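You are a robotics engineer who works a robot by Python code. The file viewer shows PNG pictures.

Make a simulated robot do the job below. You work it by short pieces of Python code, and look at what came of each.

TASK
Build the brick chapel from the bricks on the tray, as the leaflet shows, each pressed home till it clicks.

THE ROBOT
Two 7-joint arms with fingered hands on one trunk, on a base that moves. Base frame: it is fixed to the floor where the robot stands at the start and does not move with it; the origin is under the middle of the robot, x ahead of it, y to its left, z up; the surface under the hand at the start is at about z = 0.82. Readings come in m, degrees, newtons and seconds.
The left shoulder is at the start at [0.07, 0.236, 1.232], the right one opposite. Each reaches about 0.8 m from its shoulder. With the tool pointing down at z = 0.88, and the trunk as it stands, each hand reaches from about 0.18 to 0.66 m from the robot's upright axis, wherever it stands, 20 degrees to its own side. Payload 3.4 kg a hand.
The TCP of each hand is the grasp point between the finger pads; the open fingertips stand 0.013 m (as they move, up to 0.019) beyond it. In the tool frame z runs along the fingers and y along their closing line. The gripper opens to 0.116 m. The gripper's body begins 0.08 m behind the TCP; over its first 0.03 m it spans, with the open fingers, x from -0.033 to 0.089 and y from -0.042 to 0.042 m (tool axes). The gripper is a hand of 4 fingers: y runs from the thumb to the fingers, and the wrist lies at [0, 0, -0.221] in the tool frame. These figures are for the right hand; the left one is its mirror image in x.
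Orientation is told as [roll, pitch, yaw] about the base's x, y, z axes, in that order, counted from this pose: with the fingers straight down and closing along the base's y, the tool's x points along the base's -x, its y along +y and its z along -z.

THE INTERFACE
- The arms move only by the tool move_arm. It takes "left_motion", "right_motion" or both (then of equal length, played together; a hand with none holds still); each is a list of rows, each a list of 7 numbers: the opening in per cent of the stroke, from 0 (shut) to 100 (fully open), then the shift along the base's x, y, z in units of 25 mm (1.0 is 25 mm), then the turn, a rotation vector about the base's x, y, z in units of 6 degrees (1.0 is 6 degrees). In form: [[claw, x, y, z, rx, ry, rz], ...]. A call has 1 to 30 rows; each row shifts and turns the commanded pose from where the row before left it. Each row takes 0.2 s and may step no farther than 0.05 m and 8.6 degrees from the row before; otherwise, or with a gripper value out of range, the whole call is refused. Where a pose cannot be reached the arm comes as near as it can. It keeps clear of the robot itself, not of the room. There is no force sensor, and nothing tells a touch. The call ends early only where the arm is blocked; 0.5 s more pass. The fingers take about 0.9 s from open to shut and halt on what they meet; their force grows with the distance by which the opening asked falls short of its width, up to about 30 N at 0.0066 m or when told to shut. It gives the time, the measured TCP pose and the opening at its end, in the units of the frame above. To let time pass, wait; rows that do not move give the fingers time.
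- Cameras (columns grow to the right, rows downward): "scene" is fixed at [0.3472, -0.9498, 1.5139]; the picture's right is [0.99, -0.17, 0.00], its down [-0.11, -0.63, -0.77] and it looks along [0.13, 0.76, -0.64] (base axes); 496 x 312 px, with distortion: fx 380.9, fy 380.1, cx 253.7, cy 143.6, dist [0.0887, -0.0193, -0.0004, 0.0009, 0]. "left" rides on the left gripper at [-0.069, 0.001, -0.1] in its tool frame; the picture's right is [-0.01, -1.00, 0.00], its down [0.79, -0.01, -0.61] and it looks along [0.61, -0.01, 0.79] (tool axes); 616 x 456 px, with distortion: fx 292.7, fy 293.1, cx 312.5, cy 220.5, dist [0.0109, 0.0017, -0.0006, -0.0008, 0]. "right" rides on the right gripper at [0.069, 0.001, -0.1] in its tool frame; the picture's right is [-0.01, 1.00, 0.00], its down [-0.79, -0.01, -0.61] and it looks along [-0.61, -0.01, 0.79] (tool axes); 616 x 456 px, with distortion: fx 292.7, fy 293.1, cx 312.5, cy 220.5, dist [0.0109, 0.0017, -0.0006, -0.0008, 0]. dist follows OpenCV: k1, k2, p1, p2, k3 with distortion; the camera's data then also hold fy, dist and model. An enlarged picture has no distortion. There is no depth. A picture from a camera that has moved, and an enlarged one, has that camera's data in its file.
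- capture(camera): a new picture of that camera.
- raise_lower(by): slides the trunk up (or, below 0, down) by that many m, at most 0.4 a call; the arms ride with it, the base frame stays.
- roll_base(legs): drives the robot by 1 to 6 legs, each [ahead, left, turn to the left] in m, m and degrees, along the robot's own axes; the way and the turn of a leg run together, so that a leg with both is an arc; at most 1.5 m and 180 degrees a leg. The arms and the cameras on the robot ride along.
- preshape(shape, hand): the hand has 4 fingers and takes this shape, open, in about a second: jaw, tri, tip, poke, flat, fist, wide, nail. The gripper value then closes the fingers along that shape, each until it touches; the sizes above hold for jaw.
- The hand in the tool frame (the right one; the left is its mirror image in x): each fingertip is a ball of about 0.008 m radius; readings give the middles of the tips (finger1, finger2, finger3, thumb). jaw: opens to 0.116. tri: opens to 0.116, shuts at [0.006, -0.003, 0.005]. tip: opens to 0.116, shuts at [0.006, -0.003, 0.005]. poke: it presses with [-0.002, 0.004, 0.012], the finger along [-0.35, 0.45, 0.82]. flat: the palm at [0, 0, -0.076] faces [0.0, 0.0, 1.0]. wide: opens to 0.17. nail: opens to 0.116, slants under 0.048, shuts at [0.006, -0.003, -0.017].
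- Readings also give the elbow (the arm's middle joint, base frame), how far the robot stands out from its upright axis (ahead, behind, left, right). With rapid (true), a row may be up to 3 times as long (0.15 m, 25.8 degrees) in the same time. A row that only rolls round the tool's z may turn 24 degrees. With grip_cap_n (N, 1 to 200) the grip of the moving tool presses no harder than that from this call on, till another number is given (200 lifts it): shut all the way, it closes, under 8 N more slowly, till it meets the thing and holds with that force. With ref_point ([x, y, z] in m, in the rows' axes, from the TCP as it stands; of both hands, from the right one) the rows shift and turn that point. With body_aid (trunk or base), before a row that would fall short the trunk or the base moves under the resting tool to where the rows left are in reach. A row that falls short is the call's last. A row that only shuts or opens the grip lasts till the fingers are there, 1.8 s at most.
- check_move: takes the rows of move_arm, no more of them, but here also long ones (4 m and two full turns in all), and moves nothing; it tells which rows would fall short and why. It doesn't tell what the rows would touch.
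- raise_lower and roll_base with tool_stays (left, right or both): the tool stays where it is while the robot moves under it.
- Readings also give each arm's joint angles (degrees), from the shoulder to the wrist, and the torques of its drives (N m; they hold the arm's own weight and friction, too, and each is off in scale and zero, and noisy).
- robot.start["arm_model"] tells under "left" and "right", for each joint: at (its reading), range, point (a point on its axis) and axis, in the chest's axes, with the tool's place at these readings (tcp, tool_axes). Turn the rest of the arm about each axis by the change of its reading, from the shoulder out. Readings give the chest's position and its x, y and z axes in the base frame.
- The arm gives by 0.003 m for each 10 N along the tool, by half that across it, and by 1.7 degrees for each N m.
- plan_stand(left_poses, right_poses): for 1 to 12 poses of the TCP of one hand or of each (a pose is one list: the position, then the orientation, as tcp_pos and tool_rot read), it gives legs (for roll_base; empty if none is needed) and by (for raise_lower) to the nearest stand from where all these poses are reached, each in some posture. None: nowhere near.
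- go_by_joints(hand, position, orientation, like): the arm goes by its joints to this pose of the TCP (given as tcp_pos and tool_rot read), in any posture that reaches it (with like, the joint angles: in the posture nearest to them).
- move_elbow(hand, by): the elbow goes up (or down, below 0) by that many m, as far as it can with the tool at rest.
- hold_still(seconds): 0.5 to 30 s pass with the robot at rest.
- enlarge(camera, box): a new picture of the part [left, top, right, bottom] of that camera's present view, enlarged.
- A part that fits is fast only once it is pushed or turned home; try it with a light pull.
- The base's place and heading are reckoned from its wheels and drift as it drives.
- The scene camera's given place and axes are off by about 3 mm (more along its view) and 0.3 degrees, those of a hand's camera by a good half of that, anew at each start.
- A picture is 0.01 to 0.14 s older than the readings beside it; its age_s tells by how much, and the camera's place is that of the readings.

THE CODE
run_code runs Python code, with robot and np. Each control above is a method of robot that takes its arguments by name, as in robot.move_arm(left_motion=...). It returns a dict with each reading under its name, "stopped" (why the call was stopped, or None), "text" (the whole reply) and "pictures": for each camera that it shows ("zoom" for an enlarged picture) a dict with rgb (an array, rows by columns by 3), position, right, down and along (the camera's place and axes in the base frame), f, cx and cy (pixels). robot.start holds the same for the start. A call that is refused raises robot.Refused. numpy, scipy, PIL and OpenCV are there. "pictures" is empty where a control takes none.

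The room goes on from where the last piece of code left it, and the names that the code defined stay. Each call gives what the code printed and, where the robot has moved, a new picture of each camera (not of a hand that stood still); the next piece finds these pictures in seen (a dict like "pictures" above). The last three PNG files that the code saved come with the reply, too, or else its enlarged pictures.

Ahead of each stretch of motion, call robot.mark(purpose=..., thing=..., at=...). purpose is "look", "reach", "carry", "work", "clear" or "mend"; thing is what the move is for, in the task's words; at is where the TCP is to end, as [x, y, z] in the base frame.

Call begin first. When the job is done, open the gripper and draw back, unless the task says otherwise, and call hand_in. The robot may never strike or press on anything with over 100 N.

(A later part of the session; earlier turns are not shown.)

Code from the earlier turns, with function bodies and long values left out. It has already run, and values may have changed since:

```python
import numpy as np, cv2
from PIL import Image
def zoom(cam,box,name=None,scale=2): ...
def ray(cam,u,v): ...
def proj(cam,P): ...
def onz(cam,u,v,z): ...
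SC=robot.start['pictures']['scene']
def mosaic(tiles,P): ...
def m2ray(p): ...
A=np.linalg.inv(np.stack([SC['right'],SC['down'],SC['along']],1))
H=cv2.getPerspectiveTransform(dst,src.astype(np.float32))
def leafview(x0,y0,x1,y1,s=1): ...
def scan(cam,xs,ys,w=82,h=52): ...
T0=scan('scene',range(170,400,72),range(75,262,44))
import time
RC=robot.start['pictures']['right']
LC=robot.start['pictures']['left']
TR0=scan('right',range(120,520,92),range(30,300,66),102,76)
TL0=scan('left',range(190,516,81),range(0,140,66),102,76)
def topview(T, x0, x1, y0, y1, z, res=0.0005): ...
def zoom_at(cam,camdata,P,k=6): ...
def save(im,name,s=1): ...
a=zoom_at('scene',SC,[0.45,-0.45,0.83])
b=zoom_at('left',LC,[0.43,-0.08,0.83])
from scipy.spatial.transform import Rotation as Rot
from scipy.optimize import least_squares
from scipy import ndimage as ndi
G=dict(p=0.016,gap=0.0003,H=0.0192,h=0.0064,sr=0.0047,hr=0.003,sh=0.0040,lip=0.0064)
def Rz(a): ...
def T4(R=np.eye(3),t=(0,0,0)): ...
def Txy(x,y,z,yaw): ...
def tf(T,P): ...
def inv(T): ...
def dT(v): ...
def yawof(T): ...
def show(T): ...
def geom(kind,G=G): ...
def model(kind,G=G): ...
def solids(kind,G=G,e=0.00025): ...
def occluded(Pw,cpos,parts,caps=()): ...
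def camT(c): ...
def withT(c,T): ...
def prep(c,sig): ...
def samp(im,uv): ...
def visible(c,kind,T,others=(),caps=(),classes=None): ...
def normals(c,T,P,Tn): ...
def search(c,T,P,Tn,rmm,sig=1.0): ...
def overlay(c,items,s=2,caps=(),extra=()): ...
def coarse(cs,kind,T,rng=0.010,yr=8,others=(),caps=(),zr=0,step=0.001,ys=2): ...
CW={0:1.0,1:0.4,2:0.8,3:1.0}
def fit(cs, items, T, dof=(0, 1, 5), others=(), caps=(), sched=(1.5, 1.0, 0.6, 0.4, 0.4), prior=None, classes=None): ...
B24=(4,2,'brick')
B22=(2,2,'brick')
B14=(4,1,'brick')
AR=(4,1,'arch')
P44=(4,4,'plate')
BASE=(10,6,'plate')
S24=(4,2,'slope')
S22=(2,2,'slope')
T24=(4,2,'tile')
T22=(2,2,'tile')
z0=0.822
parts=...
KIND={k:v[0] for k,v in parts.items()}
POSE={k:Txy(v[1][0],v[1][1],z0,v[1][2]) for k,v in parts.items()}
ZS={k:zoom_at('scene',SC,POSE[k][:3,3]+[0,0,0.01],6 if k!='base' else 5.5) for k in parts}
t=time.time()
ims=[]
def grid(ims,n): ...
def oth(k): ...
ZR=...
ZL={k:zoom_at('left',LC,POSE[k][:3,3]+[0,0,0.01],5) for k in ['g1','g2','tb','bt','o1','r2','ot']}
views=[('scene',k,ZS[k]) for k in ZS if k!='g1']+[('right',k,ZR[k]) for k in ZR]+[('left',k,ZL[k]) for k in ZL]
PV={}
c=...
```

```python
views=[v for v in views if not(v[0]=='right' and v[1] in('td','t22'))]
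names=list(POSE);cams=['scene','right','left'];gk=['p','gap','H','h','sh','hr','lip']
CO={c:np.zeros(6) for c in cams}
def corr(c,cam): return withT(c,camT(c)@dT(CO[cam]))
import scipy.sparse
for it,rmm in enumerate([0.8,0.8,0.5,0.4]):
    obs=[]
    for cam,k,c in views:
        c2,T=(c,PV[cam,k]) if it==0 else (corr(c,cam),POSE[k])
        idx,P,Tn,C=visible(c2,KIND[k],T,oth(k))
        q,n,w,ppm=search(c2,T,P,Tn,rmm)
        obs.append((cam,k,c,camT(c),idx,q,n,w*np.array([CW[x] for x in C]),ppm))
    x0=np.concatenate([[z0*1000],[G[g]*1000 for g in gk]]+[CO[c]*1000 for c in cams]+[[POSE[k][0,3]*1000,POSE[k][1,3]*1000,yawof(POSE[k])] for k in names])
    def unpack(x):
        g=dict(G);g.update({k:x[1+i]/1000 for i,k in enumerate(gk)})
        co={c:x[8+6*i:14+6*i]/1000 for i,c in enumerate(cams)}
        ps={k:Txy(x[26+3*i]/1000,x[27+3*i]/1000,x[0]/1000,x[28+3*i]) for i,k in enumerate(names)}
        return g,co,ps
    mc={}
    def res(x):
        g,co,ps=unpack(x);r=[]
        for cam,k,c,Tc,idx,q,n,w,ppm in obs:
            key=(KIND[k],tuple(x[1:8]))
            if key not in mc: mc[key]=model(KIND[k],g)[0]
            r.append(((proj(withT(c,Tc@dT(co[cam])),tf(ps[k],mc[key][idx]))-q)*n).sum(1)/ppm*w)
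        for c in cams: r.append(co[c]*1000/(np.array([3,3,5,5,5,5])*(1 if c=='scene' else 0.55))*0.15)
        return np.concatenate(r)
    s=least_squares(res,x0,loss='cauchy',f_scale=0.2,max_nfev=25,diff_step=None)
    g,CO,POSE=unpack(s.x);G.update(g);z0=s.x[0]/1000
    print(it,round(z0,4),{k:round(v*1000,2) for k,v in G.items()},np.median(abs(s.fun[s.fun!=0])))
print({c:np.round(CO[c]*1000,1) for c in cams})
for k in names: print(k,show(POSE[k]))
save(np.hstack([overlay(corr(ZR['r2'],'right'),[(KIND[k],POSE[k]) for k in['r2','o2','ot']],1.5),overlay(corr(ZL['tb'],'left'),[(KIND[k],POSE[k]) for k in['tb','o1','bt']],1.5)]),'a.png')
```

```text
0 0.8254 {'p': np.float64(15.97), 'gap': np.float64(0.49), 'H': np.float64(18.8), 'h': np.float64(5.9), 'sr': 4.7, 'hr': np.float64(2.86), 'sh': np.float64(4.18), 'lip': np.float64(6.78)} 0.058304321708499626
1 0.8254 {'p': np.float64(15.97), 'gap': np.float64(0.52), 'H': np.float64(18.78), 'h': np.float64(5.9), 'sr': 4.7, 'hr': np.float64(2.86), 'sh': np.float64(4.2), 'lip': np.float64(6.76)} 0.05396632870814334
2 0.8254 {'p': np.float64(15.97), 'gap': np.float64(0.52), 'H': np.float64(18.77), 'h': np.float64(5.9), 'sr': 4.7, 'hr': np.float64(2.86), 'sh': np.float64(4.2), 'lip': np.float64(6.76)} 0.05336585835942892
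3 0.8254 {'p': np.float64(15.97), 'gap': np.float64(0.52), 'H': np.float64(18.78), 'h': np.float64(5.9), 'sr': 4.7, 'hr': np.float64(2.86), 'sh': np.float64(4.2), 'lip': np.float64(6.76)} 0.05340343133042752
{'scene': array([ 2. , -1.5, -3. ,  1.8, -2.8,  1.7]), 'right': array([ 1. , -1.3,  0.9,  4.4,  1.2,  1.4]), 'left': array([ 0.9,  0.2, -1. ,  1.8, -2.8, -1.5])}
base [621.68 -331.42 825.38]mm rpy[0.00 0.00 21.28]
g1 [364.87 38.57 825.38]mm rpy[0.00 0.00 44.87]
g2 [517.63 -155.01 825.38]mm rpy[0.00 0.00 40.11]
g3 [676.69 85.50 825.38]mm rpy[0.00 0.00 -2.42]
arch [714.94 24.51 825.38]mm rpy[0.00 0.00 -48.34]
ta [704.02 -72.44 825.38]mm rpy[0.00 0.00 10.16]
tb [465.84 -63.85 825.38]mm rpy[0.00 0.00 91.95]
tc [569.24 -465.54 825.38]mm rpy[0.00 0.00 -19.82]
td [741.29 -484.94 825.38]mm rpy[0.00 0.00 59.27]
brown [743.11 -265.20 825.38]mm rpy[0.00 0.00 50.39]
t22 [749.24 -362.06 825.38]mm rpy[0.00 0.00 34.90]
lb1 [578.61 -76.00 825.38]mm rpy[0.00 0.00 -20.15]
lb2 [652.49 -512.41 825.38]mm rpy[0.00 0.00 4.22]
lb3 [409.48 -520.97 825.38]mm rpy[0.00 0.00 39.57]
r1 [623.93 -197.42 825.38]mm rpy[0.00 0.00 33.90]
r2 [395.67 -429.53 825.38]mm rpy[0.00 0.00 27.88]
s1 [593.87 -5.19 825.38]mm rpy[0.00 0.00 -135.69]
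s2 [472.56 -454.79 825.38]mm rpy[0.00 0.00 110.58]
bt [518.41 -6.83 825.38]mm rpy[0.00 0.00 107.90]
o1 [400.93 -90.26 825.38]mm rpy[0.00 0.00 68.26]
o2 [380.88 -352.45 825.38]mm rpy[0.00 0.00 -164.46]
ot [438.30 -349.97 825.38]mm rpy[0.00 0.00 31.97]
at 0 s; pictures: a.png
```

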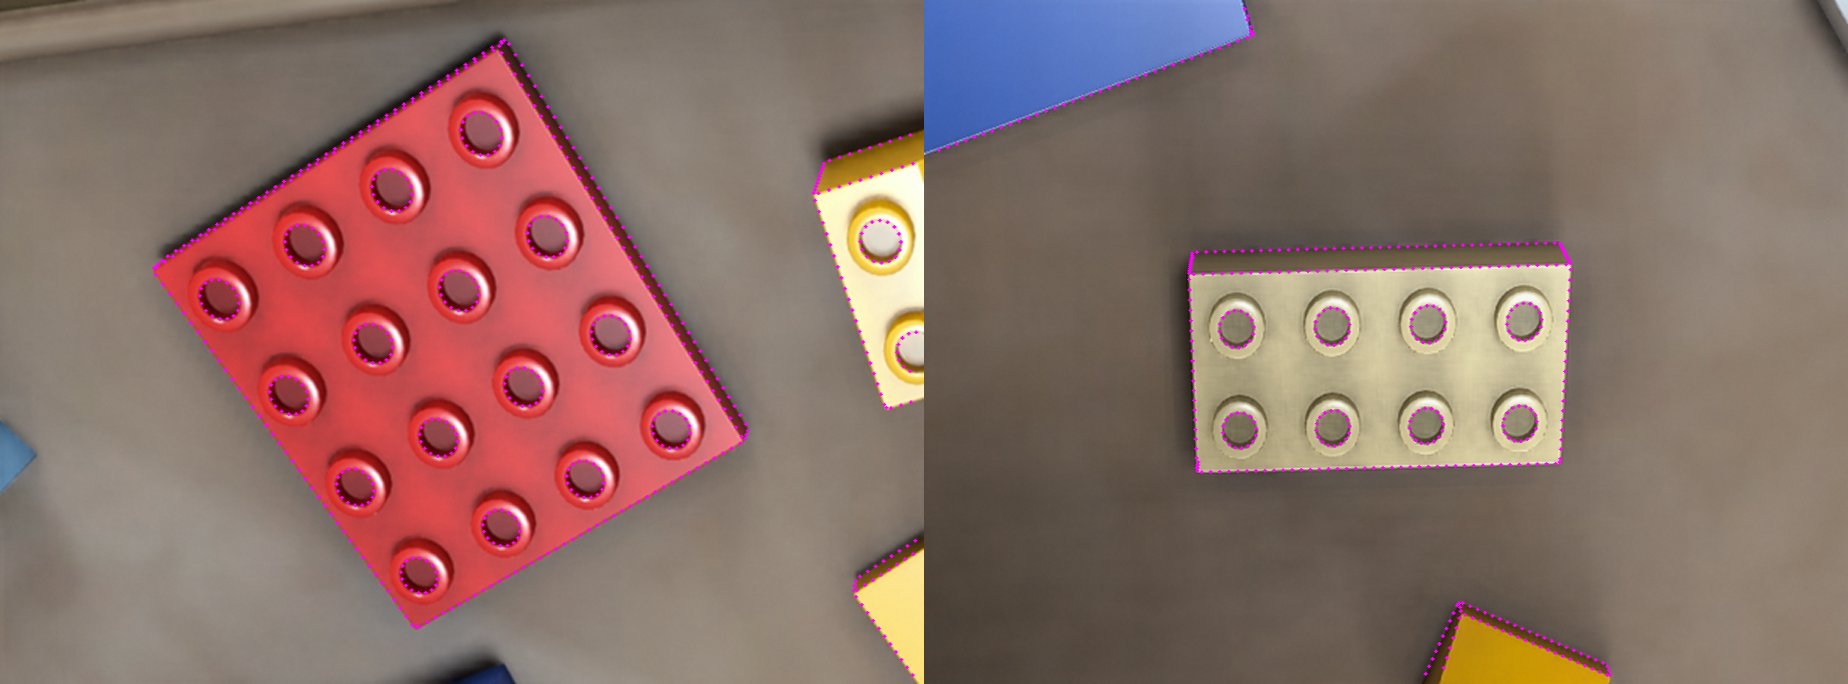

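```python
G['p']=0.016;G['gap']=0.0005
AM=robot.start['arm_model']
def FK(hand,q):
    m=AM[hand];T=np.eye(4);pts=[];axs=[]
    for i in range(7):
        p=np.array(m['point'][i]);a=np.array(m['axis'][i]);a=a/np.linalg.norm(a)
        pts.append(tf(T,p));axs.append(T[:3,:3]@a)
        th=np.radians(q[i]-m['at'][i]);K=np.array([[0,-a[2],a[1]],[a[2],0,-a[0]],[-a[1],a[0],0]])
        R=np.eye(3)+np.sin(th)*K+(1-np.cos(th))*K@K
        T=T@T4(R,p-R@p)
    return T@T4(np.array(m['tool_axes']).T,m['tcp']),np.array(pts),np.array(axs)
R0=np.diag([-1.,1,-1])
def toolT(pos,rpy): return T4(Rot.from_euler('xyz',rpy,degrees=True).as_matrix()@R0,pos)
def IK(hand,Tc,q0):
    rg=np.array(AM[hand]['range']);mid=rg.mean(1);half=(rg[:,1]-rg[:,0])/2
    def res(q):
        T,_,_=FK(hand,q)
        return np.concatenate([(T[:3,3]-Tc[:3,3])*1000,Rot.from_matrix(T[:3,:3]@Tc[:3,:3].T).as_rotvec()*200,0.3*((q-mid)/half)**3])
    s=least_squares(res,np.clip(q0,rg[:,0]+1,rg[:,1]-1),bounds=(rg[:,0],rg[:,1]),max_nfev=60)
    return s.x,np.linalg.norm(s.fun[:6])
for hand in['left','right']:
    _,p,_=FK(hand,AM[hand]['at']);print(hand,np.linalg.norm(p[3]-p[1]),np.linalg.norm(p[5]-p[3]))
for b in [(0.17,-0.03,0),(0.17,-0.22,0)]:
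  Tch=Txy(b[0]+0.0033,b[1]-0.0024,1.2331,b[2])
  print(b)
  for k in ['base','g1','g3','arch','td','lb2','lb3','o2','o1']:
    s=k
    for hand in['right','left']:
        q,e=IK(hand,inv(Tch)@toolT(POSE[k][:3,3]+[0,0,0.02],[0,0,60]),np.array(AM[hand]['at']))
        s+='  %s e=%.1f q=%s'%(hand[0],e,np.round(q).astype(int).tolist())
    print(s)
# tray rim
zs=[corr(zoom_at('scene',SC,P,6),'scene') for P in([0.77,-0.25,0.83],[0.75,0.0,0.83])]
zr=corr(zoom_at('right',RC,[0.76,-0.28,0.83],6),'right')
save(np.hstack([cv2.resize(z['rgb'],(744,468)) for z in zs]+[cv2.resize(zr['rgb'],(632,468))]),'a.png')
```

```text
left 0.27492786326598473 0.30490213183905424
right 0.2749995090904709 0.30483157644837255
(0.17, -0.03, 0)
base  r e=0.0 q=[54, 60, -75, 98, -109, 76, 68]  l e=93.9 q=[63, -23, -90, 48, -117, 63, 43]
g1  r e=0.0 q=[62, 1, -106, 112, -122, 87, 147]  l e=0.0 q=[69, 29, -116, 137, -129, 81, 85]
g3  r e=7.1 q=[69, -23, -90, 26, -106, 75, 81]  l e=0.0 q=[74, 27, -98, 79, -101, 73, 25]
arch  r e=1.1 q=[70, -23, -89, 13, -102, 74, 68]  l e=0.0 q=[74, 10, -96, 57, -99, 74, 19]
td  r e=0.0 q=[64, 38, -66, 31, -107, 77, 21]  l e=236.9 q=[64, -23, -90, 43, -119, 41, 40]
lb2  r e=0.0 q=[50, 64, -63, 69, -102, 75, 33]  l e=229.2 q=[59, -23, -90, 50, -124, 43, 48]
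lb3  r e=0.0 q=[19, 112, -70, 118, -92, 37, 42]  l e=202.4 q=[38, -23, -90, 69, -145, 54, 62]
o2  r e=0.0 q=[14, 101, -66, 144, -129, 53, 89]  l e=81.1 q=[39, -23, -90, 75, -142, 79, 65]
o1  r e=0.0 q=[63, 31, -106, 131, -127, 84, 135]  l e=0.0 q=[72, 2, -110, 111, -115, 79, 84]
(0.17, -0.22, 0)
base  r e=0.0 q=[73, 33, -98, 94, -106, 74, 95]  l e=0.0 q=[71, -12, -97, 53, -104, 77, 38]
g1  r e=39.4 q=[37, -23, -90, 78, -143, 90, 126]  l e=20.7 q=[88, 84, -139, 144, -131, 64, 40]
g3  r e=114.1 q=[65, -23, -90, 42, -115, 58, 98]  l e=0.0 q=[69, 52, -90, 82, -101, 72, 2]
arch  r e=91.6 q=[68, -23, -90, 34, -111, 60, 90]  l e=0.0 q=[72, 39, -93, 71, -99, 73, 4]
td  r e=0.0 q=[67, 34, -81, 60, -104, 77, 56]  l e=113.8 q=[68, -23, -90, 33, -111, 56, 29]
lb2  r e=0.0 q=[58, 54, -77, 90, -108, 77, 66]  l e=97.1 q=[65, -23, -90, 44, -115, 61, 39]
lb3  r e=0.0 q=[8, 93, -53, 141, -126, 61, 89]  l e=66.2 q=[44, -23, -90, 72, -137, 80, 64]
o2  r e=0.0 q=[51, 52, -100, 142, -137, 86, 125]  l e=0.0 q=[65, -11, -106, 96, -116, 83, 83]
o1  r e=0.0 q=[63, -10, -103, 95, -117, 85, 139]  l e=0.0 q=[71, 48, -115, 140, -129, 77, 70]
at 0 s; pictures: none, as the robot has not moved
```

```python
save(np.hstack([cv2.resize(zs[0]['rgb'],(744,468)),cv2.resize(zr['rgb'],(632,468))]),'a.png')
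save(cv2.resize(zs[1]['rgb'],(744,468)),'b.png')
```

```text
at 0 s; pictures: a.png, b.png
```

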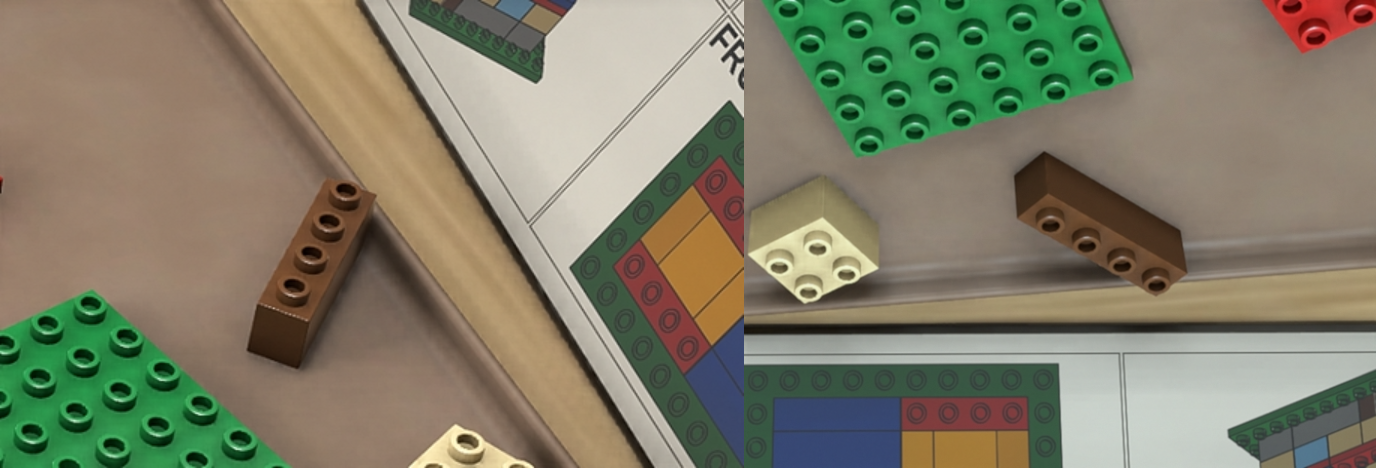

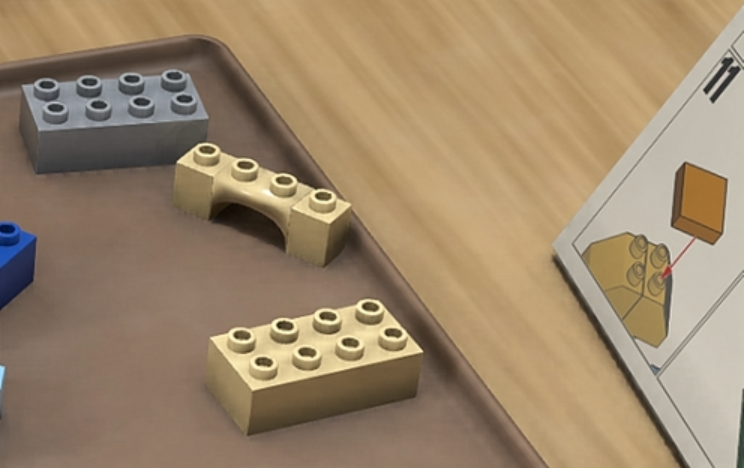

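```python
def plane(c,p1,p2):
    n=np.cross(ray(c,*p1),ray(c,*p2));n/=np.linalg.norm(n);return n,n@c['position']
def line2(pa,pb,y):
    A_=np.array([pa[0],pb[0],[0,1,0]]);return np.linalg.solve(A_,[pa[1],pb[1],y])
s1_=1/1.5;s2_=616/632
pa=plane(zs[0],(226*s1_,0),(580*s1_,468*s1_));pb=plane(zr,(0,318*s2_),(632*s2_,266*s2_))
for y in(-0.5,-0.25,0): print('rim',line2(pa,pb,y))
pa=plane(zs[0],(362*s1_,0),(690*s1_,468*s1_));pb=plane(zr,(0,333*s2_),(632*s2_,334*s2_))
for y in(-0.4,-0.25,0): print('leaflet foot',line2(pa,pb,y))
def tri(obs):
    A_=np.zeros((3,3));b=np.zeros(3)
    for c,uv in obs:
        d=ray(c,*uv);d/=np.linalg.norm(d);M_=np.eye(3)-np.outer(d,d);A_+=M_;b+=M_@c['position']
    return np.linalg.solve(A_,b)
# leaflet plane from homography
Hw=np.linalg.inv(A).copy()@H
ex=Hw[:,0]/np.linalg.norm(Hw[:,0]);ey=Hw[:,1]/np.linalg.norm(Hw[:,1]);print(ex,ey,np.cross(ex,ey))
```

```text
rim [ 0.79585112 -0.5         0.84102598]
rim [ 0.77528925 -0.25        0.83472683]
rim [0.75472737 0.         0.82842768]
leaflet foot [ 0.83934878 -0.4         0.80380229]
leaflet foot [ 0.82304471 -0.25        0.81830031]
leaflet foot [0.79587125 0.         0.84246368]
[-0.0123277  -0.99992349  0.00102302] [-0.49194796  0.00940102 -0.87057385] [ 0.87049762 -0.01123545 -0.49202622]
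at 0 s; pictures: none, as the robot has not moved
```

```python
robot.mark(purpose='reach',thing='grey 2x4 brick',at=[0.365,0.039,0.84])
r=robot.preshape(shape='tip',hand='left')
print(r['text'])
```

```text
time: 0.9
left_tcp_pos: [0.4868, -0.0442, 1.147]
left_tool_rot: [0.0, 0.1, 0.0]
left_opening: 0.1161
left_shape: tip
left_fingertips: [[-0.0186, 0.0654, 0.0047], [0.0194, 0.0653, 0.0054], [0.0193, -0.0663, 0.0049], [-0.0183, -0.0657, 0.005]]
left_joint angles: [102.8, 1.5, -81.6, 65.3, -81.8, 103.1, -24.3]
left_joint torques: [15.01, 1.78, 5.88, -0.04, 0.0, 0.03, -0.35]
left_elbow: [0.3349, 0.2124, 1.2989]
right_tcp_pos: [0.3426, -0.3297, 1.1425]
right_tool_rot: [0.0, 0.1, 0.0]
right_opening: 0.116
right_shape: jaw
right_fingertips: [[0.0191, 0.0657, 0.0053], [-0.0189, 0.0661, 0.0049], [-0.019, -0.066, 0.0055], [0.019, -0.0658, 0.0058]]
right_joint angles: [64.1, 81.5, -35.5, 126.0, -75.2, 115.2, 136.1]
right_joint torques: [5.94, 3.92, 4.75, -1.63, 0.0, -0.01, 0.04]
right_elbow: [0.1326, -0.5041, 1.2259]
trunk travel left (down, up): [-0.739, 0.201]
robot x, y, heading: [-0.0003, -0.0001, -0.1]
stands out: [0.582, 0.263, 0.29, 0.575]
chest position: [0.0033, -0.0024, 1.2331]
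chest axes: [[1.0, 0.0, -0.0026], [0.0, 1.0, 0.0016], [0.0026, -0.0016, 1.0]]
at 1 s; pictures: scene
```

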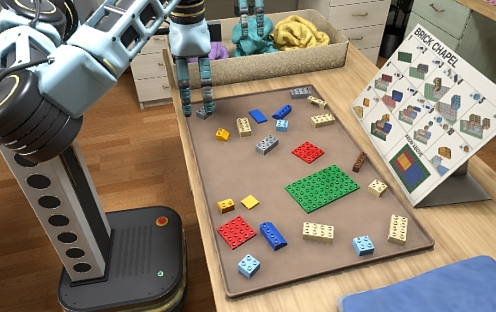

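```python
Hb=0.0192;Hp=0.0064
# target poses in the plate's frame: X, Y (mm), z of underside, yaw
L1=Hp;L2=L1+Hb;L3=L2+Hb;L4=L3+Hp;L5=L4+Hb;L6=L5+Hb;L7=L6+Hb;L8=L7+Hb
PL=[('g1','left',134.9,(0,-16,L1),111.3),('g2','left',130.1,(0,16,L1),111.3),('g3','left',87.6,(48,0,L1),21.3),
('brown','right',-39.6,(-40,0,L1),21.3),('arch','left',41.7,(-56,0,L1),21.3),('lb1','left',69.8,(16,16,L2),111.3),('lb2','right',94.2,(16,-16,L2),111.3),
('ta','left',100.2,(48,0,L2),21.3),('tc','right',70.2,(-16,0,L2),21.3),('tb','left',2,(-48,0,L2),21.3),('r1','left',33.9,(32,0,L3),21.3),('r2','right',27.9,(-32,0,L3),21.3),
('s1','left',134.3,(32,16,L4),111.3),('s2','right',200.6,(32,-16,L4),111.3),('td','right',59.3,(-32,0,L4),21.3),('bt','left',107.9,(32,0,L5),21.3),
('t22','right',34.9,(-32,0,L5),21.3),('lb3','right',39.6,(-32,0,L6),21.3),('o1','left',-21.7,(-16,0,L7),21.3),('o2','right',105.5,(-48,0,L7),201.3),('ot','right',32,(-32,0,L8),21.3)]
def evalstand(b,verbose=False):
    Tch=Txy(b[0]+0.0033,b[1]-0.0024,1.2331+b[3],b[2]);worst=[]
    for k,hand,y1,tg,y2 in PL:
        for nm,p,y in[(k,POSE[k][:3,3]+[0,0,0.012],y1),(k+'@',tf(POSE['base'],[tg[0]/1e3,tg[1]/1e3,tg[2]+0.012]),y2)]:
            if nm=='g1': continue
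            q0=np.array([65,30,-95,90,-105,78,np.clip((y-45) if hand=='left' else (115-y),-160,160)])
            q,e=IK(hand,inv(Tch)@toolT(p,[0,0,y]),q0)
            rg=np.array(AM[hand]['range']);m=np.minimum(q-rg[:,0],rg[:,1]-q);m[3]=min(m[3],q[3]-25)
            worst.append((round(m.min()-e,1),nm,int(m.argmin())+1))
    return sorted(worst)[:6]
for b in[(0.17,-0.22,0,0),(0.17,-0.27,0,0),(0.20,-0.25,0,0),(0.20,-0.25,0,0.05),(0.19,-0.27,0,0.03)]:
    print(b,evalstand(b))
```

```text
(0.17, -0.22, 0, 0) [(np.float64(0.2), 'r2', 4), (np.float64(2.8), 'o2', 4), (np.float64(3.8), 'lb3', 4), (np.float64(3.9), 'brown', 7), (np.float64(5.5), 'o1', 4), (np.float64(5.6), 'g1@', 2)]
(0.17, -0.27, 0, 0) [(np.float64(-16.9), 'brown', 4), (np.float64(2.0), 'lb3', 4), (np.float64(2.0), 'o1', 4), (np.float64(2.6), 'r2', 4), (np.float64(8.3), 'o2', 4), (np.float64(11.6), 'tb', 4)]
(0.2, -0.25, 0, 0) [(np.float64(-9.7), 'r2', 4), (np.float64(-6.8), 'lb3', 4), (np.float64(-3.2), 'o1', 4), (np.float64(-0.0), 'brown', 7), (np.float64(2.6), 'o2', 4), (np.float64(7.1), 'tb', 4)]
(0.2, -0.25, 0, 0.05) [(np.float64(1.2), 'brown', 7), (np.float64(6.4), 'r2', 4), (np.float64(7.1), 'lb3', 4), (np.float64(7.9), 'o1', 4), (np.float64(11.1), 'o2', 4), (np.float64(14.4), 'g1@', 2)]
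(0.19, -0.27, 0, 0.03) [(np.float64(-3.3), 'brown', 4), (np.float64(4.2), 'lb3', 4), (np.float64(4.3), 'o1', 4), (np.float64(5.0), 'r2', 4), (np.float64(10.9), 'o2', 4), (np.float64(12.7), 'tb', 4)]
at 1 s; pictures: none, as the robot has not moved
```

```python
ST=r
def meas(hand,r=None):
    r=r or ST;return toolT(r[hand+'_tcp_pos'],r[hand+'_tool_rot'])
CMD={h:meas(h,robot.start) for h in('left','right')};OPEN={'left':100.,'right':100.}
def toolyaw(T): return yawof(T4(T[:3,:3]@R0))
def rv(Ra,Rb): return Rot.from_matrix(Rb@Ra.T).as_rotvec()
def plan(hand,wps,vmax=0.042,wmax=8.0,n=None,start=None,op0=None,smooth=0.9):
    # wps: list of (T, opening% , speed factor[, extra turn about z in deg to force the long way])
    T=CMD[hand] if start is None else start;op=OPEN[hand] if op0 is None else op0
    P=[T[:3,3]];W=[np.zeros(3)];O=[op];t=[0];Rs=[T[:3,:3]];segs=[]
    for w in wps:
        Tn,o,sp=w[:3];d=rv(Rs[-1],Tn[:3,:3])
        dt=max(np.linalg.norm(Tn[:3,3]-P[-1])/vmax,np.degrees(np.linalg.norm(d))/wmax,1e-3)/sp
        dt=max(dt,abs((O[-1] if o is None else o)-O[-1])/25)
        P.append(Tn[:3,3]);W.append(W[-1]+d);O.append(O[-1] if o is None else o);t.append(t[-1]+dt);Rs.append(Tn[:3,:3])
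    t=np.array(t);X=np.column_stack([P,W,O]);dtf=0.02
    pad=smooth;tt=np.arange(-2*pad,t[-1]+2*pad+dtf,dtf)
    Xi=np.stack([np.interp(tt,t,X[:,k]) for k in range(7)],1)
    if smooth>0: Xi=ndi.uniform_filter1d(Xi,int(2*pad/dtf)|1,axis=0,mode='nearest')
    N=int(np.ceil(t[-1]+2*pad-1e-6));N=max(N,n or 1)
    ts=np.linspace(-pad,t[-1]+pad,N+1)
    S=np.stack([np.interp(ts,tt,Xi[:,k]) for k in range(7)],1);S[0]=X[0];S[-1]=X[-1]
    rows=[];R=T[:3,:3].copy()
    for a,b in zip(S[:-1],S[1:]):
        d=b[3:6]-a[3:6];R=Rot.from_rotvec(d).as_matrix()@R
        rows.append([b[6],*((b[:3]-a[:3])/0.025),*(np.degrees(d)/6)])
    rows=np.array(rows)
    for _ in range(3):   # make the turns add up exactly
        R=T[:3,:3].copy()
        for x in rows: R=Rot.from_rotvec(np.radians(x[4:7]*6)).as_matrix()@R
        rows[-1,4:7]+=np.degrees(rv(R,Rs[-1]))/6
    rows[:,0]=rows[:,0].clip(0,100)
    return rows
def advance(T,rows):
    T=T.copy()
    for x in rows:
        T[:3,3]+=x[1:4]*0.025;T[:3,:3]=Rot.from_rotvec(np.radians(x[4:7]*6)).as_matrix()@T[:3,:3]
    return T
def hold(hand,n,op=None): return np.array([[OPEN[hand] if op is None else op,0,0,0,0,0,0]]*n,float).reshape(-1,7)
def err(hand):
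    M_=meas(hand);return np.round((M_[:3,3]-CMD[hand][:3,3])*1000,1),np.round(np.degrees(rv(CMD[hand][:3,:3],M_[:3,:3])),1)
def status(hand):
    print(hand,'t',ST['time'],'tcp',ST[hand+'_tcp_pos'],ST[hand+'_tool_rot'],'err',*err(hand),'open',ST[hand+'_opening'],'q',ST[hand+'_joint angles'])
PIC={}
def run(left=None,right=None,**kw):
    global ST
    m={h:np.array(x,float) for h,x in(('left',left),('right',right)) if x is not None}
    N=max(len(x) for x in m.values())
    for h in m: m[h]=np.vstack([m[h],hold(h,N-len(m[h]),m[h][-1,0])])
    assert N<=30,N
    ST=robot.move_arm(**{h+'_motion':m[h].tolist() for h in m},**kw)
    for h in m: CMD[h]=advance(CMD[h],m[h]);OPEN[h]=float(m[h][-1,0]);status(h)
    if ST['stopped']: print('STOPPED',ST['stopped'])
    PIC.update(ST['pictures'])
    return ST
def chk(left=None,right=None):
    m={h:np.array(x,float) for h,x in(('left',left),('right',right)) if x is not None}
    N=max(len(x) for x in m.values())
    for h in m: m[h]=np.vstack([m[h],hold(h,N-len(m[h]),m[h][-1,0])])
    c=robot.check_move(**{h+'_motion':m[h].tolist() for h in m});print(N,'rows:',c['text']);return c
def pct(w): return w/0.116*100
p=POSE['g1'][:3,3]
rows=plan('left',[(toolT(p+[0,0,0.075],[0,0,134.9]),pct(0.082),1)])
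c=chk(left=rows);print(c.keys())
```

```text
19 rows: every row is in reach
left fingertips at the last pose, as now bent (base frame): [[0.303, 0.007, 0.896], [0.33, -0.02, 0.896], [0.423, 0.073, 0.896], [0.396, 0.1, 0.896]]
dict_keys(['stopped', 'text', 'every row is in reach', 'left fingertips at the last pose, as now bent (base frame)', 'pictures'])
at 1 s; pictures: scene
```

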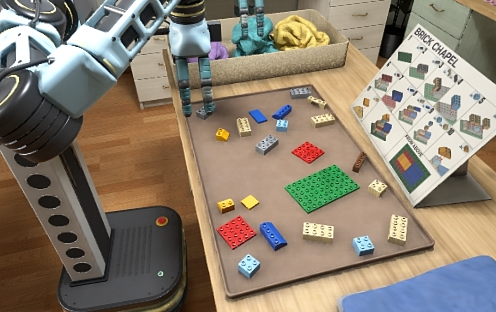

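```python
robot.mark(purpose='reach',thing='grey 2x4 brick',at=[0.365,0.039,0.84])
run(left=rows);print(ST['left_fingertips'],ST['chest position'])
```

```text
left t 6.2 tcp [0.3642, 0.0379, 0.901] [0.1, -0.2, 134.8] err [-0.7 -0.7  0.6] [ 0.1  0.2 -0.1] open 0.082 q [81.1, 27.2, -101.1, 113.0, -103.4, 79.3, 132.7]
[[-0.019, 0.0491, 0.0032], [0.0185, 0.049, 0.0052], [0.0185, -0.048, 0.0048], [-0.0188, -0.0492, 0.0052]] [0.0031, -0.0014, 1.2317]
at 6 s; pictures: scene, left
```

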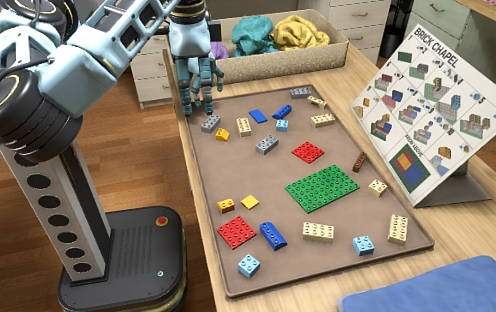

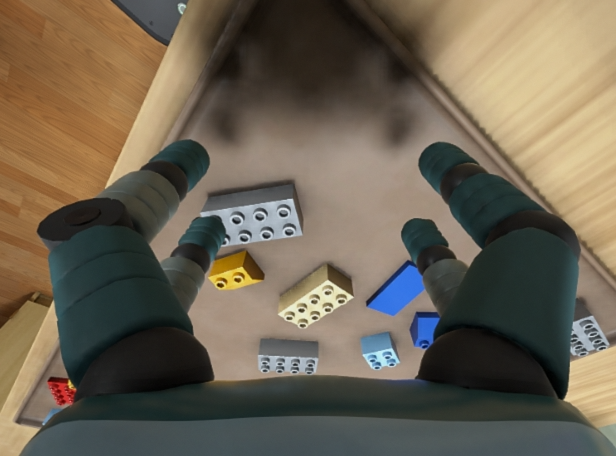

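```python
print(ST['text'])
z=corr(zoom_at('scene',SC,[0.39,0.0,0.85],4),'scene')
cl=corr(PIC['left'],'left')
save(np.hstack([overlay(z,[(KIND[k],POSE[k]) for k in['g1','o1','tb','bt']],1.5)[:456],overlay(cl,[(KIND[k],POSE[k]) for k in['g1','o1','tb','bt','g2']],1)]),'a.png')
```

```text
time: 6.2
left_tcp_pos: [0.3642, 0.0379, 0.901]
left_tool_rot: [0.1, -0.2, 134.8]
left_opening: 0.082
left_shape: tip
left_fingertips: [[-0.019, 0.0491, 0.0032], [0.0185, 0.049, 0.0052], [0.0185, -0.048, 0.0048], [-0.0188, -0.0492, 0.0052]]
left_joint angles: [81.1, 27.2, -101.1, 113.0, -103.4, 79.3, 132.7]
left_joint torques: [12.7, 0.55, 6.46, 1.56, 0.03, 0.2, -0.33]
left_elbow: [0.3217, 0.3347, 1.1851]
right_tcp_pos: [0.3426, -0.3296, 1.1425]
right_tool_rot: [0.0, 0.1, 0.0]
right_opening: 0.116
right_shape: jaw
right_fingertips: [[0.0191, 0.0657, 0.0053], [-0.0189, 0.0661, 0.0049], [-0.019, -0.066, 0.0055], [0.019, -0.0658, 0.0058]]
right_joint angles: [64.1, 81.5, -35.5, 125.9, -75.2, 115.3, 135.9]
right_joint torques: [5.86, 4.17, 4.77, -1.62, 0.02, -0.01, 0.03]
right_elbow: [0.13, -0.5052, 1.2257]
left joints allow a turn about the tool's z of: [300.0, -40.0]
trunk travel left (down, up): [-0.739, 0.201]
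robot x, y, heading: [-0.0003, -0.0001, -0.1]
stands out: [0.432, 0.263, 0.396, 0.575]
chest position: [0.0031, -0.0014, 1.2317]
chest axes: [[1.0, 0.0, -0.0022], [0.0, 1.0, 0.0011], [0.0022, -0.0011, 1.0]]
Traceback (most recent call last):
  File "code20", line 4, in <module>
    cl=corr(PIC['left'],'left')
            ~~~^^^^^^^^
KeyError: 'left'
at 6 s; pictures: 139_zoom.png
```

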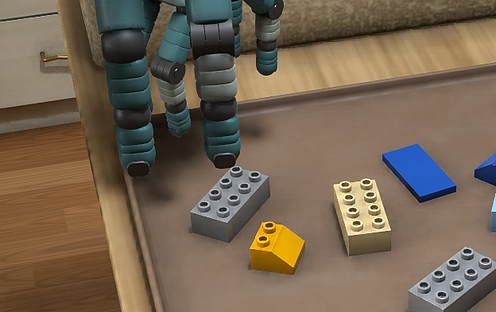

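```python
print(seen.keys(), ST['pictures'].keys())
cl=corr(seen['left'] if 'left' in seen else robot.capture(camera='left')['pictures']['left'],'left')
g=onz(z,np.array(231.),np.array(195.),z0+0.021);print(g)
T=coarse([z],B24,Txy(g[0],g[1],z0,44),0.008,14,oth('g1'))
T,info=fit([z],[(B24,np.eye(4))],T,others=oth('g1'));print(show(T),info,show(POSE['g1']))
for k in['o1','tb','bt','g2']:
    T2,info=fit([z],[(KIND[k],np.eye(4))],POSE[k],others=oth(k));print(k,show(inv(POSE[k])@T2),info)
save(np.hstack([overlay(z,[(B24,T)]+[(KIND[k],POSE[k]) for k in['o1','tb','bt']],1.5)[:456],overlay(cl,[(B24,T)]+[(KIND[k],POSE[k]) for k in['o1','tb','bt','g2']],1)]),'a.png')
```

```text
dict_keys(['scene', 'right', 'left']) dict_keys([])
[ 0.37263622 -0.0365023   0.84638223]
[371.72 -31.27 825.38]mm rpy[0.00 0.00 55.90] {'n': 317, 'good': 208, 'med': 0.135} [364.87 38.57 825.38]mm rpy[0.00 0.00 44.87]
o1 [-0.28 0.04 0.00]mm rpy[0.00 0.00 0.21] {'n': 183, 'good': 108, 'med': 0.165}
tb [-0.27 0.02 0.00]mm rpy[0.00 0.00 -0.00] {'n': 329, 'good': 220, 'med': 0.119}
bt [-0.13 -0.07 0.00]mm rpy[0.00 0.00 -0.05] {'n': 189, 'good': 179, 'med': 0.041}
g2 [-0.31 -0.08 0.00]mm rpy[0.00 0.00 0.02] {'n': 234, 'good': 155, 'med': 0.107}
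at 6 s; pictures: a.png
```

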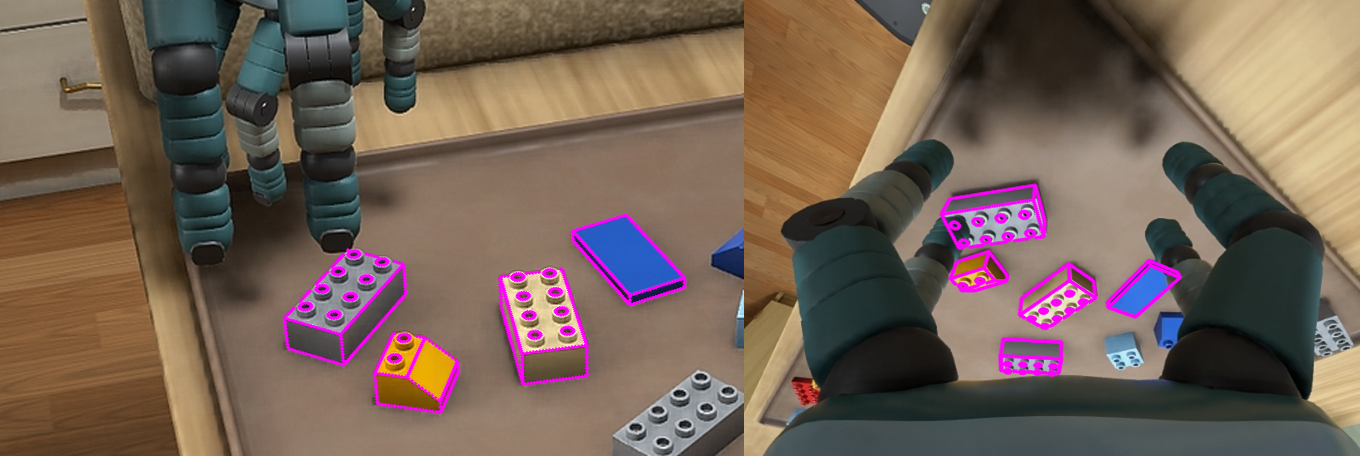

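```python
POSE['g1']=T
Tt=meas('left');Tc=inv(Tt)@camT(cl)
ct=withT(cl,Tc)
for nm,u,v,x in[('tip',438,163,-.019),('dj',461,182,-.019),('mj',548,240,-.019),('kn',488,372,-.019),('tip2',418,233,.019),('dj2',434,258,.019),('mj1',85,228,-.019)]:
    d=ray(ct,np.array(float(u)),np.array(float(v)));print(nm,np.round(ct['position']+d*(x-ct['position'][0])/d[0],4))
print(proj(ct,np.array(ST['left_fingertips'])))
W_,H_=616,456
def zbox(cam,u,v,k):
    W,Hh=(496,312) if cam=='scene' else (616,456);w=int(round(W/k));h=int(round(Hh/k))
    x0=int(round(np.clip(u-w/2,0,W-w)));y0=int(round(np.clip(v-h/2,0,Hh-h)))
    return robot.enlarge(camera=cam,box=[x0,y0,x0+w,y0+h])['pictures']['zoom']
def fcaps(hand,Tt=None):
    Tt=meas(hand) if Tt is None else Tt;cs=[]
    for f in ST[hand+'_fingertips']:
        f=np.array(f);s=np.sign(f[1]);ay=abs(f[1])
        dj=np.array([f[0],s*(ay+0.003),f[2]-0.022]);mj=np.array([f[0],s*(0.030+0.5*ay),-0.045]);kn=np.array([f[0],s*0.03,-0.085])
        cs+=[(tf(Tt,f),tf(Tt,dj),0.0105),(tf(Tt,dj),tf(Tt,mj),0.0125),(tf(Tt,mj),tf(Tt,kn),0.015)]
    return cs
ztiles=[corr(zbox('left',u,v,3),'left') for u,v in[(270,250),(370,310),(290,330)]]
items=[(KIND[k],POSE[k]) for k in['g1','o1','tb','bt','g2','lb1','s1']]
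D,info=fit(ztiles,items,np.eye(4),dof=(0,1,2,3,4,5),caps=fcaps('left'));print(show(D),info)
print((tf(D,POSE['g1'][:3,3])-POSE['g1'][:3,3])*1000)
T2,info=fit(ztiles[:1],[(B24,np.eye(4))],D@POSE['g1'],caps=fcaps('left'));print(show(T2),info)
save(np.hstack([overlay(ztiles[0],[(k,D@t) for k,t in items],1.3,fcaps('left')),overlay(ztiles[1],[(k,D@t) for k,t in items],1.3,fcaps('left'))]),'a.png')
```

```text
tip [-0.019  -0.0496  0.0044]
dj [-0.019  -0.0527 -0.0106]
mj [-0.019  -0.0637 -0.0417]
kn [-0.019  -0.0308 -0.0771]
tip2 [ 0.019  -0.0509  0.0068]
dj2 [ 0.019  -0.0531 -0.0102]
mj1 [-0.019   0.0634 -0.0381]
[[187.7113393  162.14594243]
 [209.27259331 232.65475284]
 [413.22185561 234.81146173]
 [436.25072961 162.51213183]]
[-0.90 4.70 1.60]mm rpy[0.08 0.10 -0.13] {'n': 2591, 'good': 2378, 'med': 0.059}
[0.46999803 2.78408049 0.90401557]
[372.27 -28.42 826.29]mm rpy[0.13 -0.01 55.78] {'n': 267, 'good': 250, 'med': 0.056}
at 6 s; pictures: a.png
```

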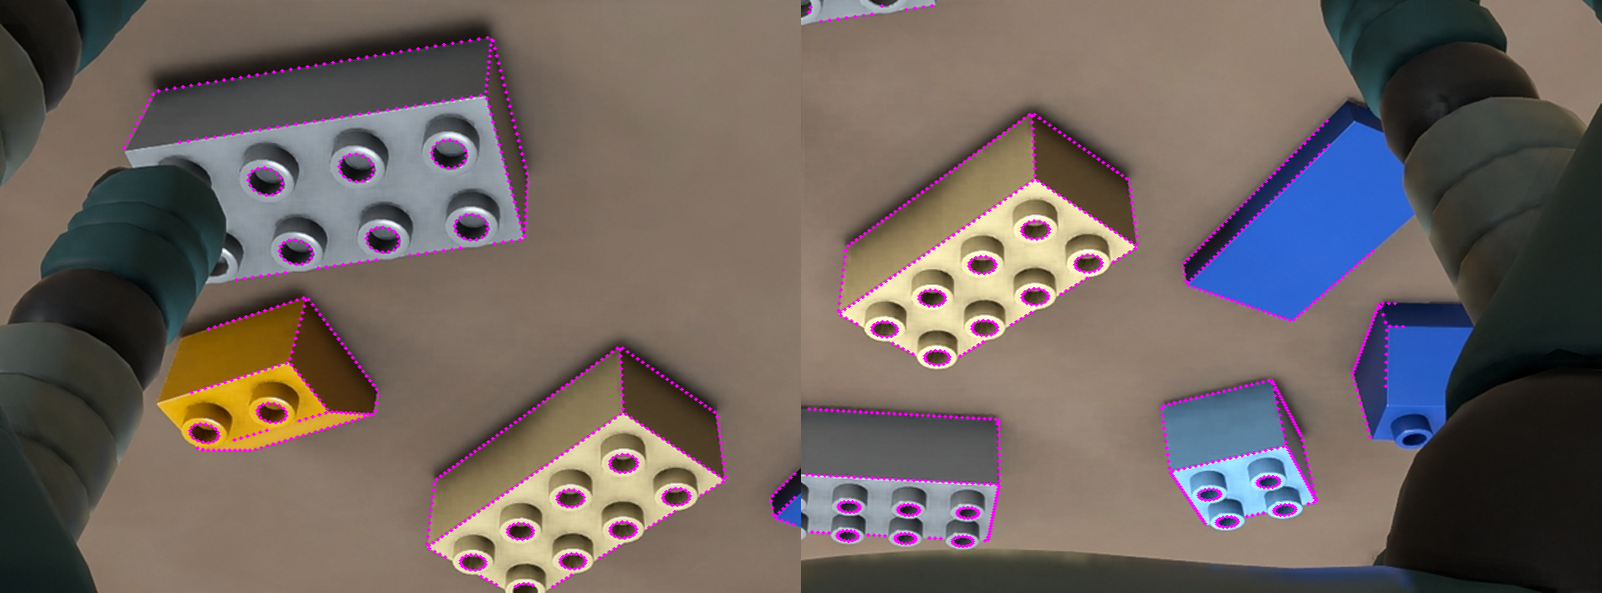

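```python
def fcaps(hand,Tt=None,tips=None):
    Tt=meas(hand) if Tt is None else Tt;cs=[]
    for f in (ST[hand+'_fingertips'] if tips is None else tips):
        f=np.array(f);s=np.sign(f[1]);ay=abs(f[1])
        dj=np.array([f[0],s*(ay+0.003),f[2]-0.016]);mj=np.array([f[0],s*(0.028+0.73*ay),-0.040]);kn=np.array([f[0],s*0.03,-0.080])
        cs+=[(tf(Tt,f),tf(Tt,dj),0.0098),(tf(Tt,dj),tf(Tt,mj),0.012),(tf(Tt,mj),tf(Tt,kn),0.015)]
    cs+=[(tf(Tt,[x,-0.04,-0.092]),tf(Tt,[x,0.04,-0.092]),0.014) for x in(-0.021,0.021)]
    return cs
# views: hand, epoch, nominal camera pose (robot frame), camera pose in the map
VIEWS=[('left',0,camT(LC),camT(LC)@dT(CO['left'])),('right',0,camT(RC),camT(RC)@dT(CO['right'])),
       ('left',0,camT(seen['left']),inv(D)@camT(ztiles[0]))]
print(np.abs(camT(corr(seen['left'],'left'))-camT(ztiles[0])).max())
SCO=CO['scene'].copy();EPOCH=0;RM={0:np.eye(4)}
PIV=T4(t=(0.55,-0.25,0.825))
def vec6(T): return np.concatenate([T[:3,3],Rot.from_matrix(T[:3,:3]).as_rotvec()])
def calib(verbose=True):
    eps=sorted({v[1] for v in VIEWS})
    def un(x): return {'left':x[:6]/1e3,'right':x[6:12]/1e3},{e:PIV@dT(x[12+6*i:18+6*i]/1e3)@inv(PIV) for i,e in enumerate(eps)}
    def vres(x):
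        m,rm=un(x);out=[]
        for h,e,Tn,Tm in VIEWS:
            Ta=Tn@dT(m[h]);E=Ta@inv(rm[e]@Tm);p=tf(Ta,[0,0,0.122])
            out.append(np.concatenate([(tf(E,p)-p)*1e3,vec6(E)[3:]*1e3]))
        return np.array(out)
    def res(x):
        r=[(vres(x)/[.4,.4,.4,1.5,1.5,1.5]).ravel(),x[:12]/np.tile([1.5,1.5,1.5,3,3,3],2)]
        for i,e in enumerate(eps): r.append(x[12+6*i:18+6*i]/([3,3,3,3,3,5] if e==0 else [30,30,3,3,3,50]))
        return np.concatenate(r)
    s=least_squares(res,np.zeros(12+6*len(eps)),loss='soft_l1')
    m,rm=un(s.x);CO.update(m);RM.update(rm)
    if verbose: print('mounts',np.round(s.x[:6],1),np.round(s.x[6:12],1),'map',np.round(s.x[12:],1));print(np.round(vres(s.x)[-6:],1))
calib()
def graspT(Tp,yaw,xoff,htip,loc=(0,0)):
    # TCP pose so that the pair at tool x = xoff pinches the point loc of the part, tips htip over its underside
    T=toolT(tf(Tp,[loc[0],loc[1],htip])+[0,0,0.005],[0,0,yaw]);T[:3,3]-=T[:3,0]*xoff;return T
Tp=RM[0]@POSE['g1'];print(show(Tp))
Tg=graspT(Tp,yawof(Tp)+90,0.019,0.014)
print(show(Tg))
def up(T,dz): T=T.copy();T[2,3]+=dz;return T
rows=plan('left',[(up(Tg,0.03),None,0.6),(Tg,None,0.35)]);chk(left=rows)
```

```text
0.0
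mounts [-0.7  0.1 -0.9  0.6 -2.  -2.4] [ 2.3 -0.9  0.4  4.7  1.3  1. ] map [-0.3  1.5  0.4  0.2  0.8  0.3]
[[-0.1  0.  -0.5 -0.3  0.4  0.9]
 [ 0.  -0.1  0.1 -0.3 -0.6  0.1]
 [ 0.   0.1  0.4  0.4 -0.  -1.3]]
[371.40 -29.77 825.99]mm rpy[0.05 0.02 55.92]
[355.67 -19.13 844.99]mm rpy[180.00 0.00 -34.08]
7 rows: every row is in reach
left fingertips at the last pose, as now bent (base frame): [[0.31, -0.048, 0.842], [0.342, -0.069, 0.841], [0.397, 0.012, 0.841], [0.365, 0.033, 0.841]]
at 6 s; pictures: scene
```

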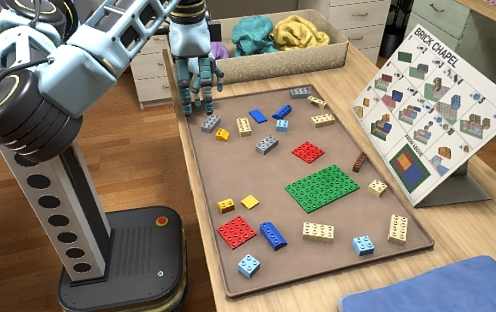

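```python
cS=[withT(t,camT(t)@dT(SCO)) for t in T0]
cL=[withT(t,camT(t)@inv(camT(LC))@VIEWS[0][3] if False else VIEWS[0][3]) for t in TL0]
cR=[withT(t,VIEWS[1][3]) for t in TR0]
def strip(T,x0,x1,y0,y1,z,res=0.0002): return topview(T,x0,x1,y0,y1,z,res)
ims=[strip(T,0.28,0.34,-0.16,-0.09,z0) for T in(cS,cL)]
ims2=[strip(T,0.33,0.39,-0.60,-0.53,z0) for T in(cS,cR)]
ims3=[strip(T,0.74,0.80,-0.29,-0.22,z0) for T in(cS,cR)]
h=min(i.shape[0] for i in ims+ims2+ims3);w=min(i.shape[1] for i in ims+ims2+ims3)
save(grid([i[:h,:w] for i in [ims[0],ims2[0],ims3[0],ims[1],ims2[1],ims3[1]]],3),'a.png',1.3)
```

```text
at 6 s; pictures: a.png
```

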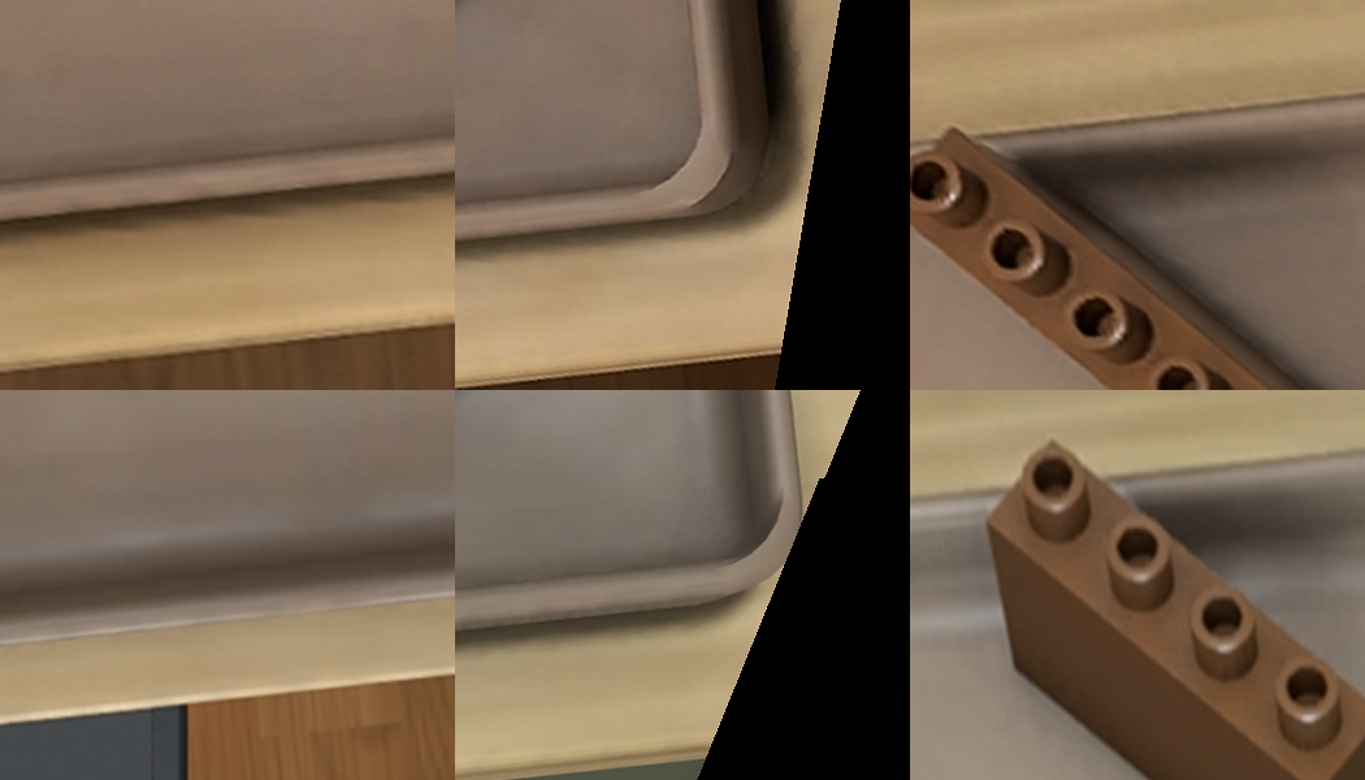

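```python
def comp(hand,T,k=1.0,rot=False):
    # command that should bring the measured pose to T, given the present offset between command and reading
    M_=meas(hand);T=T.copy();T[:3,3]-=k*(M_[:3,3]-CMD[hand][:3,3])
    if rot: T[:3,:3]=Rot.from_rotvec(-k*rv(CMD[hand][:3,:3],M_[:3,:3])).as_matrix()@T[:3,:3]
    return T
Tg=graspT(Tp,yawof(Tp)+90,0.019,0.0158,loc=(0,-0.001))
Tc_=comp('left',Tg)
rows=plan('left',[(up(Tc_,0.03),pct(0.077),0.6),(Tc_,None,0.35)])
robot.mark(purpose='reach',thing='grey 2x4 brick',at=Tg[:3,3].tolist())
run(left=rows);print(ST['left_fingertips']);print(show(inv(Tg)@meas('left')))
def hv(hand,P,k=2.0):
    # enlarged hand picture about the robot-frame point P, with the mount correction
    c0=dict(RC if hand=='right' else LC);c0=withT(c0,meas(hand)@MOUNT[hand])
    u,v=proj(c0,P);z=zbox(hand,u,v,k);z['nom']=camT(z);return corr(z,hand)
MOUNT={'left':inv(meas('left',robot.start))@camT(LC),'right':inv(meas('right',robot.start))@camT(RC)}
c=hv('left',tf(Tp,[0,0,0.012]),2.2)
T2,info=fit([c],[(B24,np.eye(4))],Tp,dof=range(6),caps=fcaps('left'));print(show(T2),info,'in tool',show(inv(meas('left'))@T2))
save(overlay(c,[(B24,T2)],1.3,fcaps('left')),'a.png')
```

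```text
left t 8.0 tcp [0.3562, -0.0166, 0.8461] [0.0, -0.1, 145.9] err [-1.   2.4 -0.1] [ 0.1  0.1 -0. ] open 0.0785 q [73.8, 14.4, -103.5, 100.8, -109.4, 76.4, 146.4]
[[-0.0193, 0.046, 0.0048], [0.0198, 0.046, 0.0046], [0.0184, -0.0461, 0.0051], [-0.019, -0.0475, 0.0049]]
[-1.98 -2.39 0.69]mm rpy[0.00 -0.10 0.02]
[373.10 -29.52 824.64]mm rpy[-0.13 0.18 55.80] {'n': 292, 'good': 275, 'med': 0.064} in tool [21.27 1.22 21.42]mm rpy[179.77 -0.18 -89.90]
at 8 s; pictures: scene, left, a.png
```

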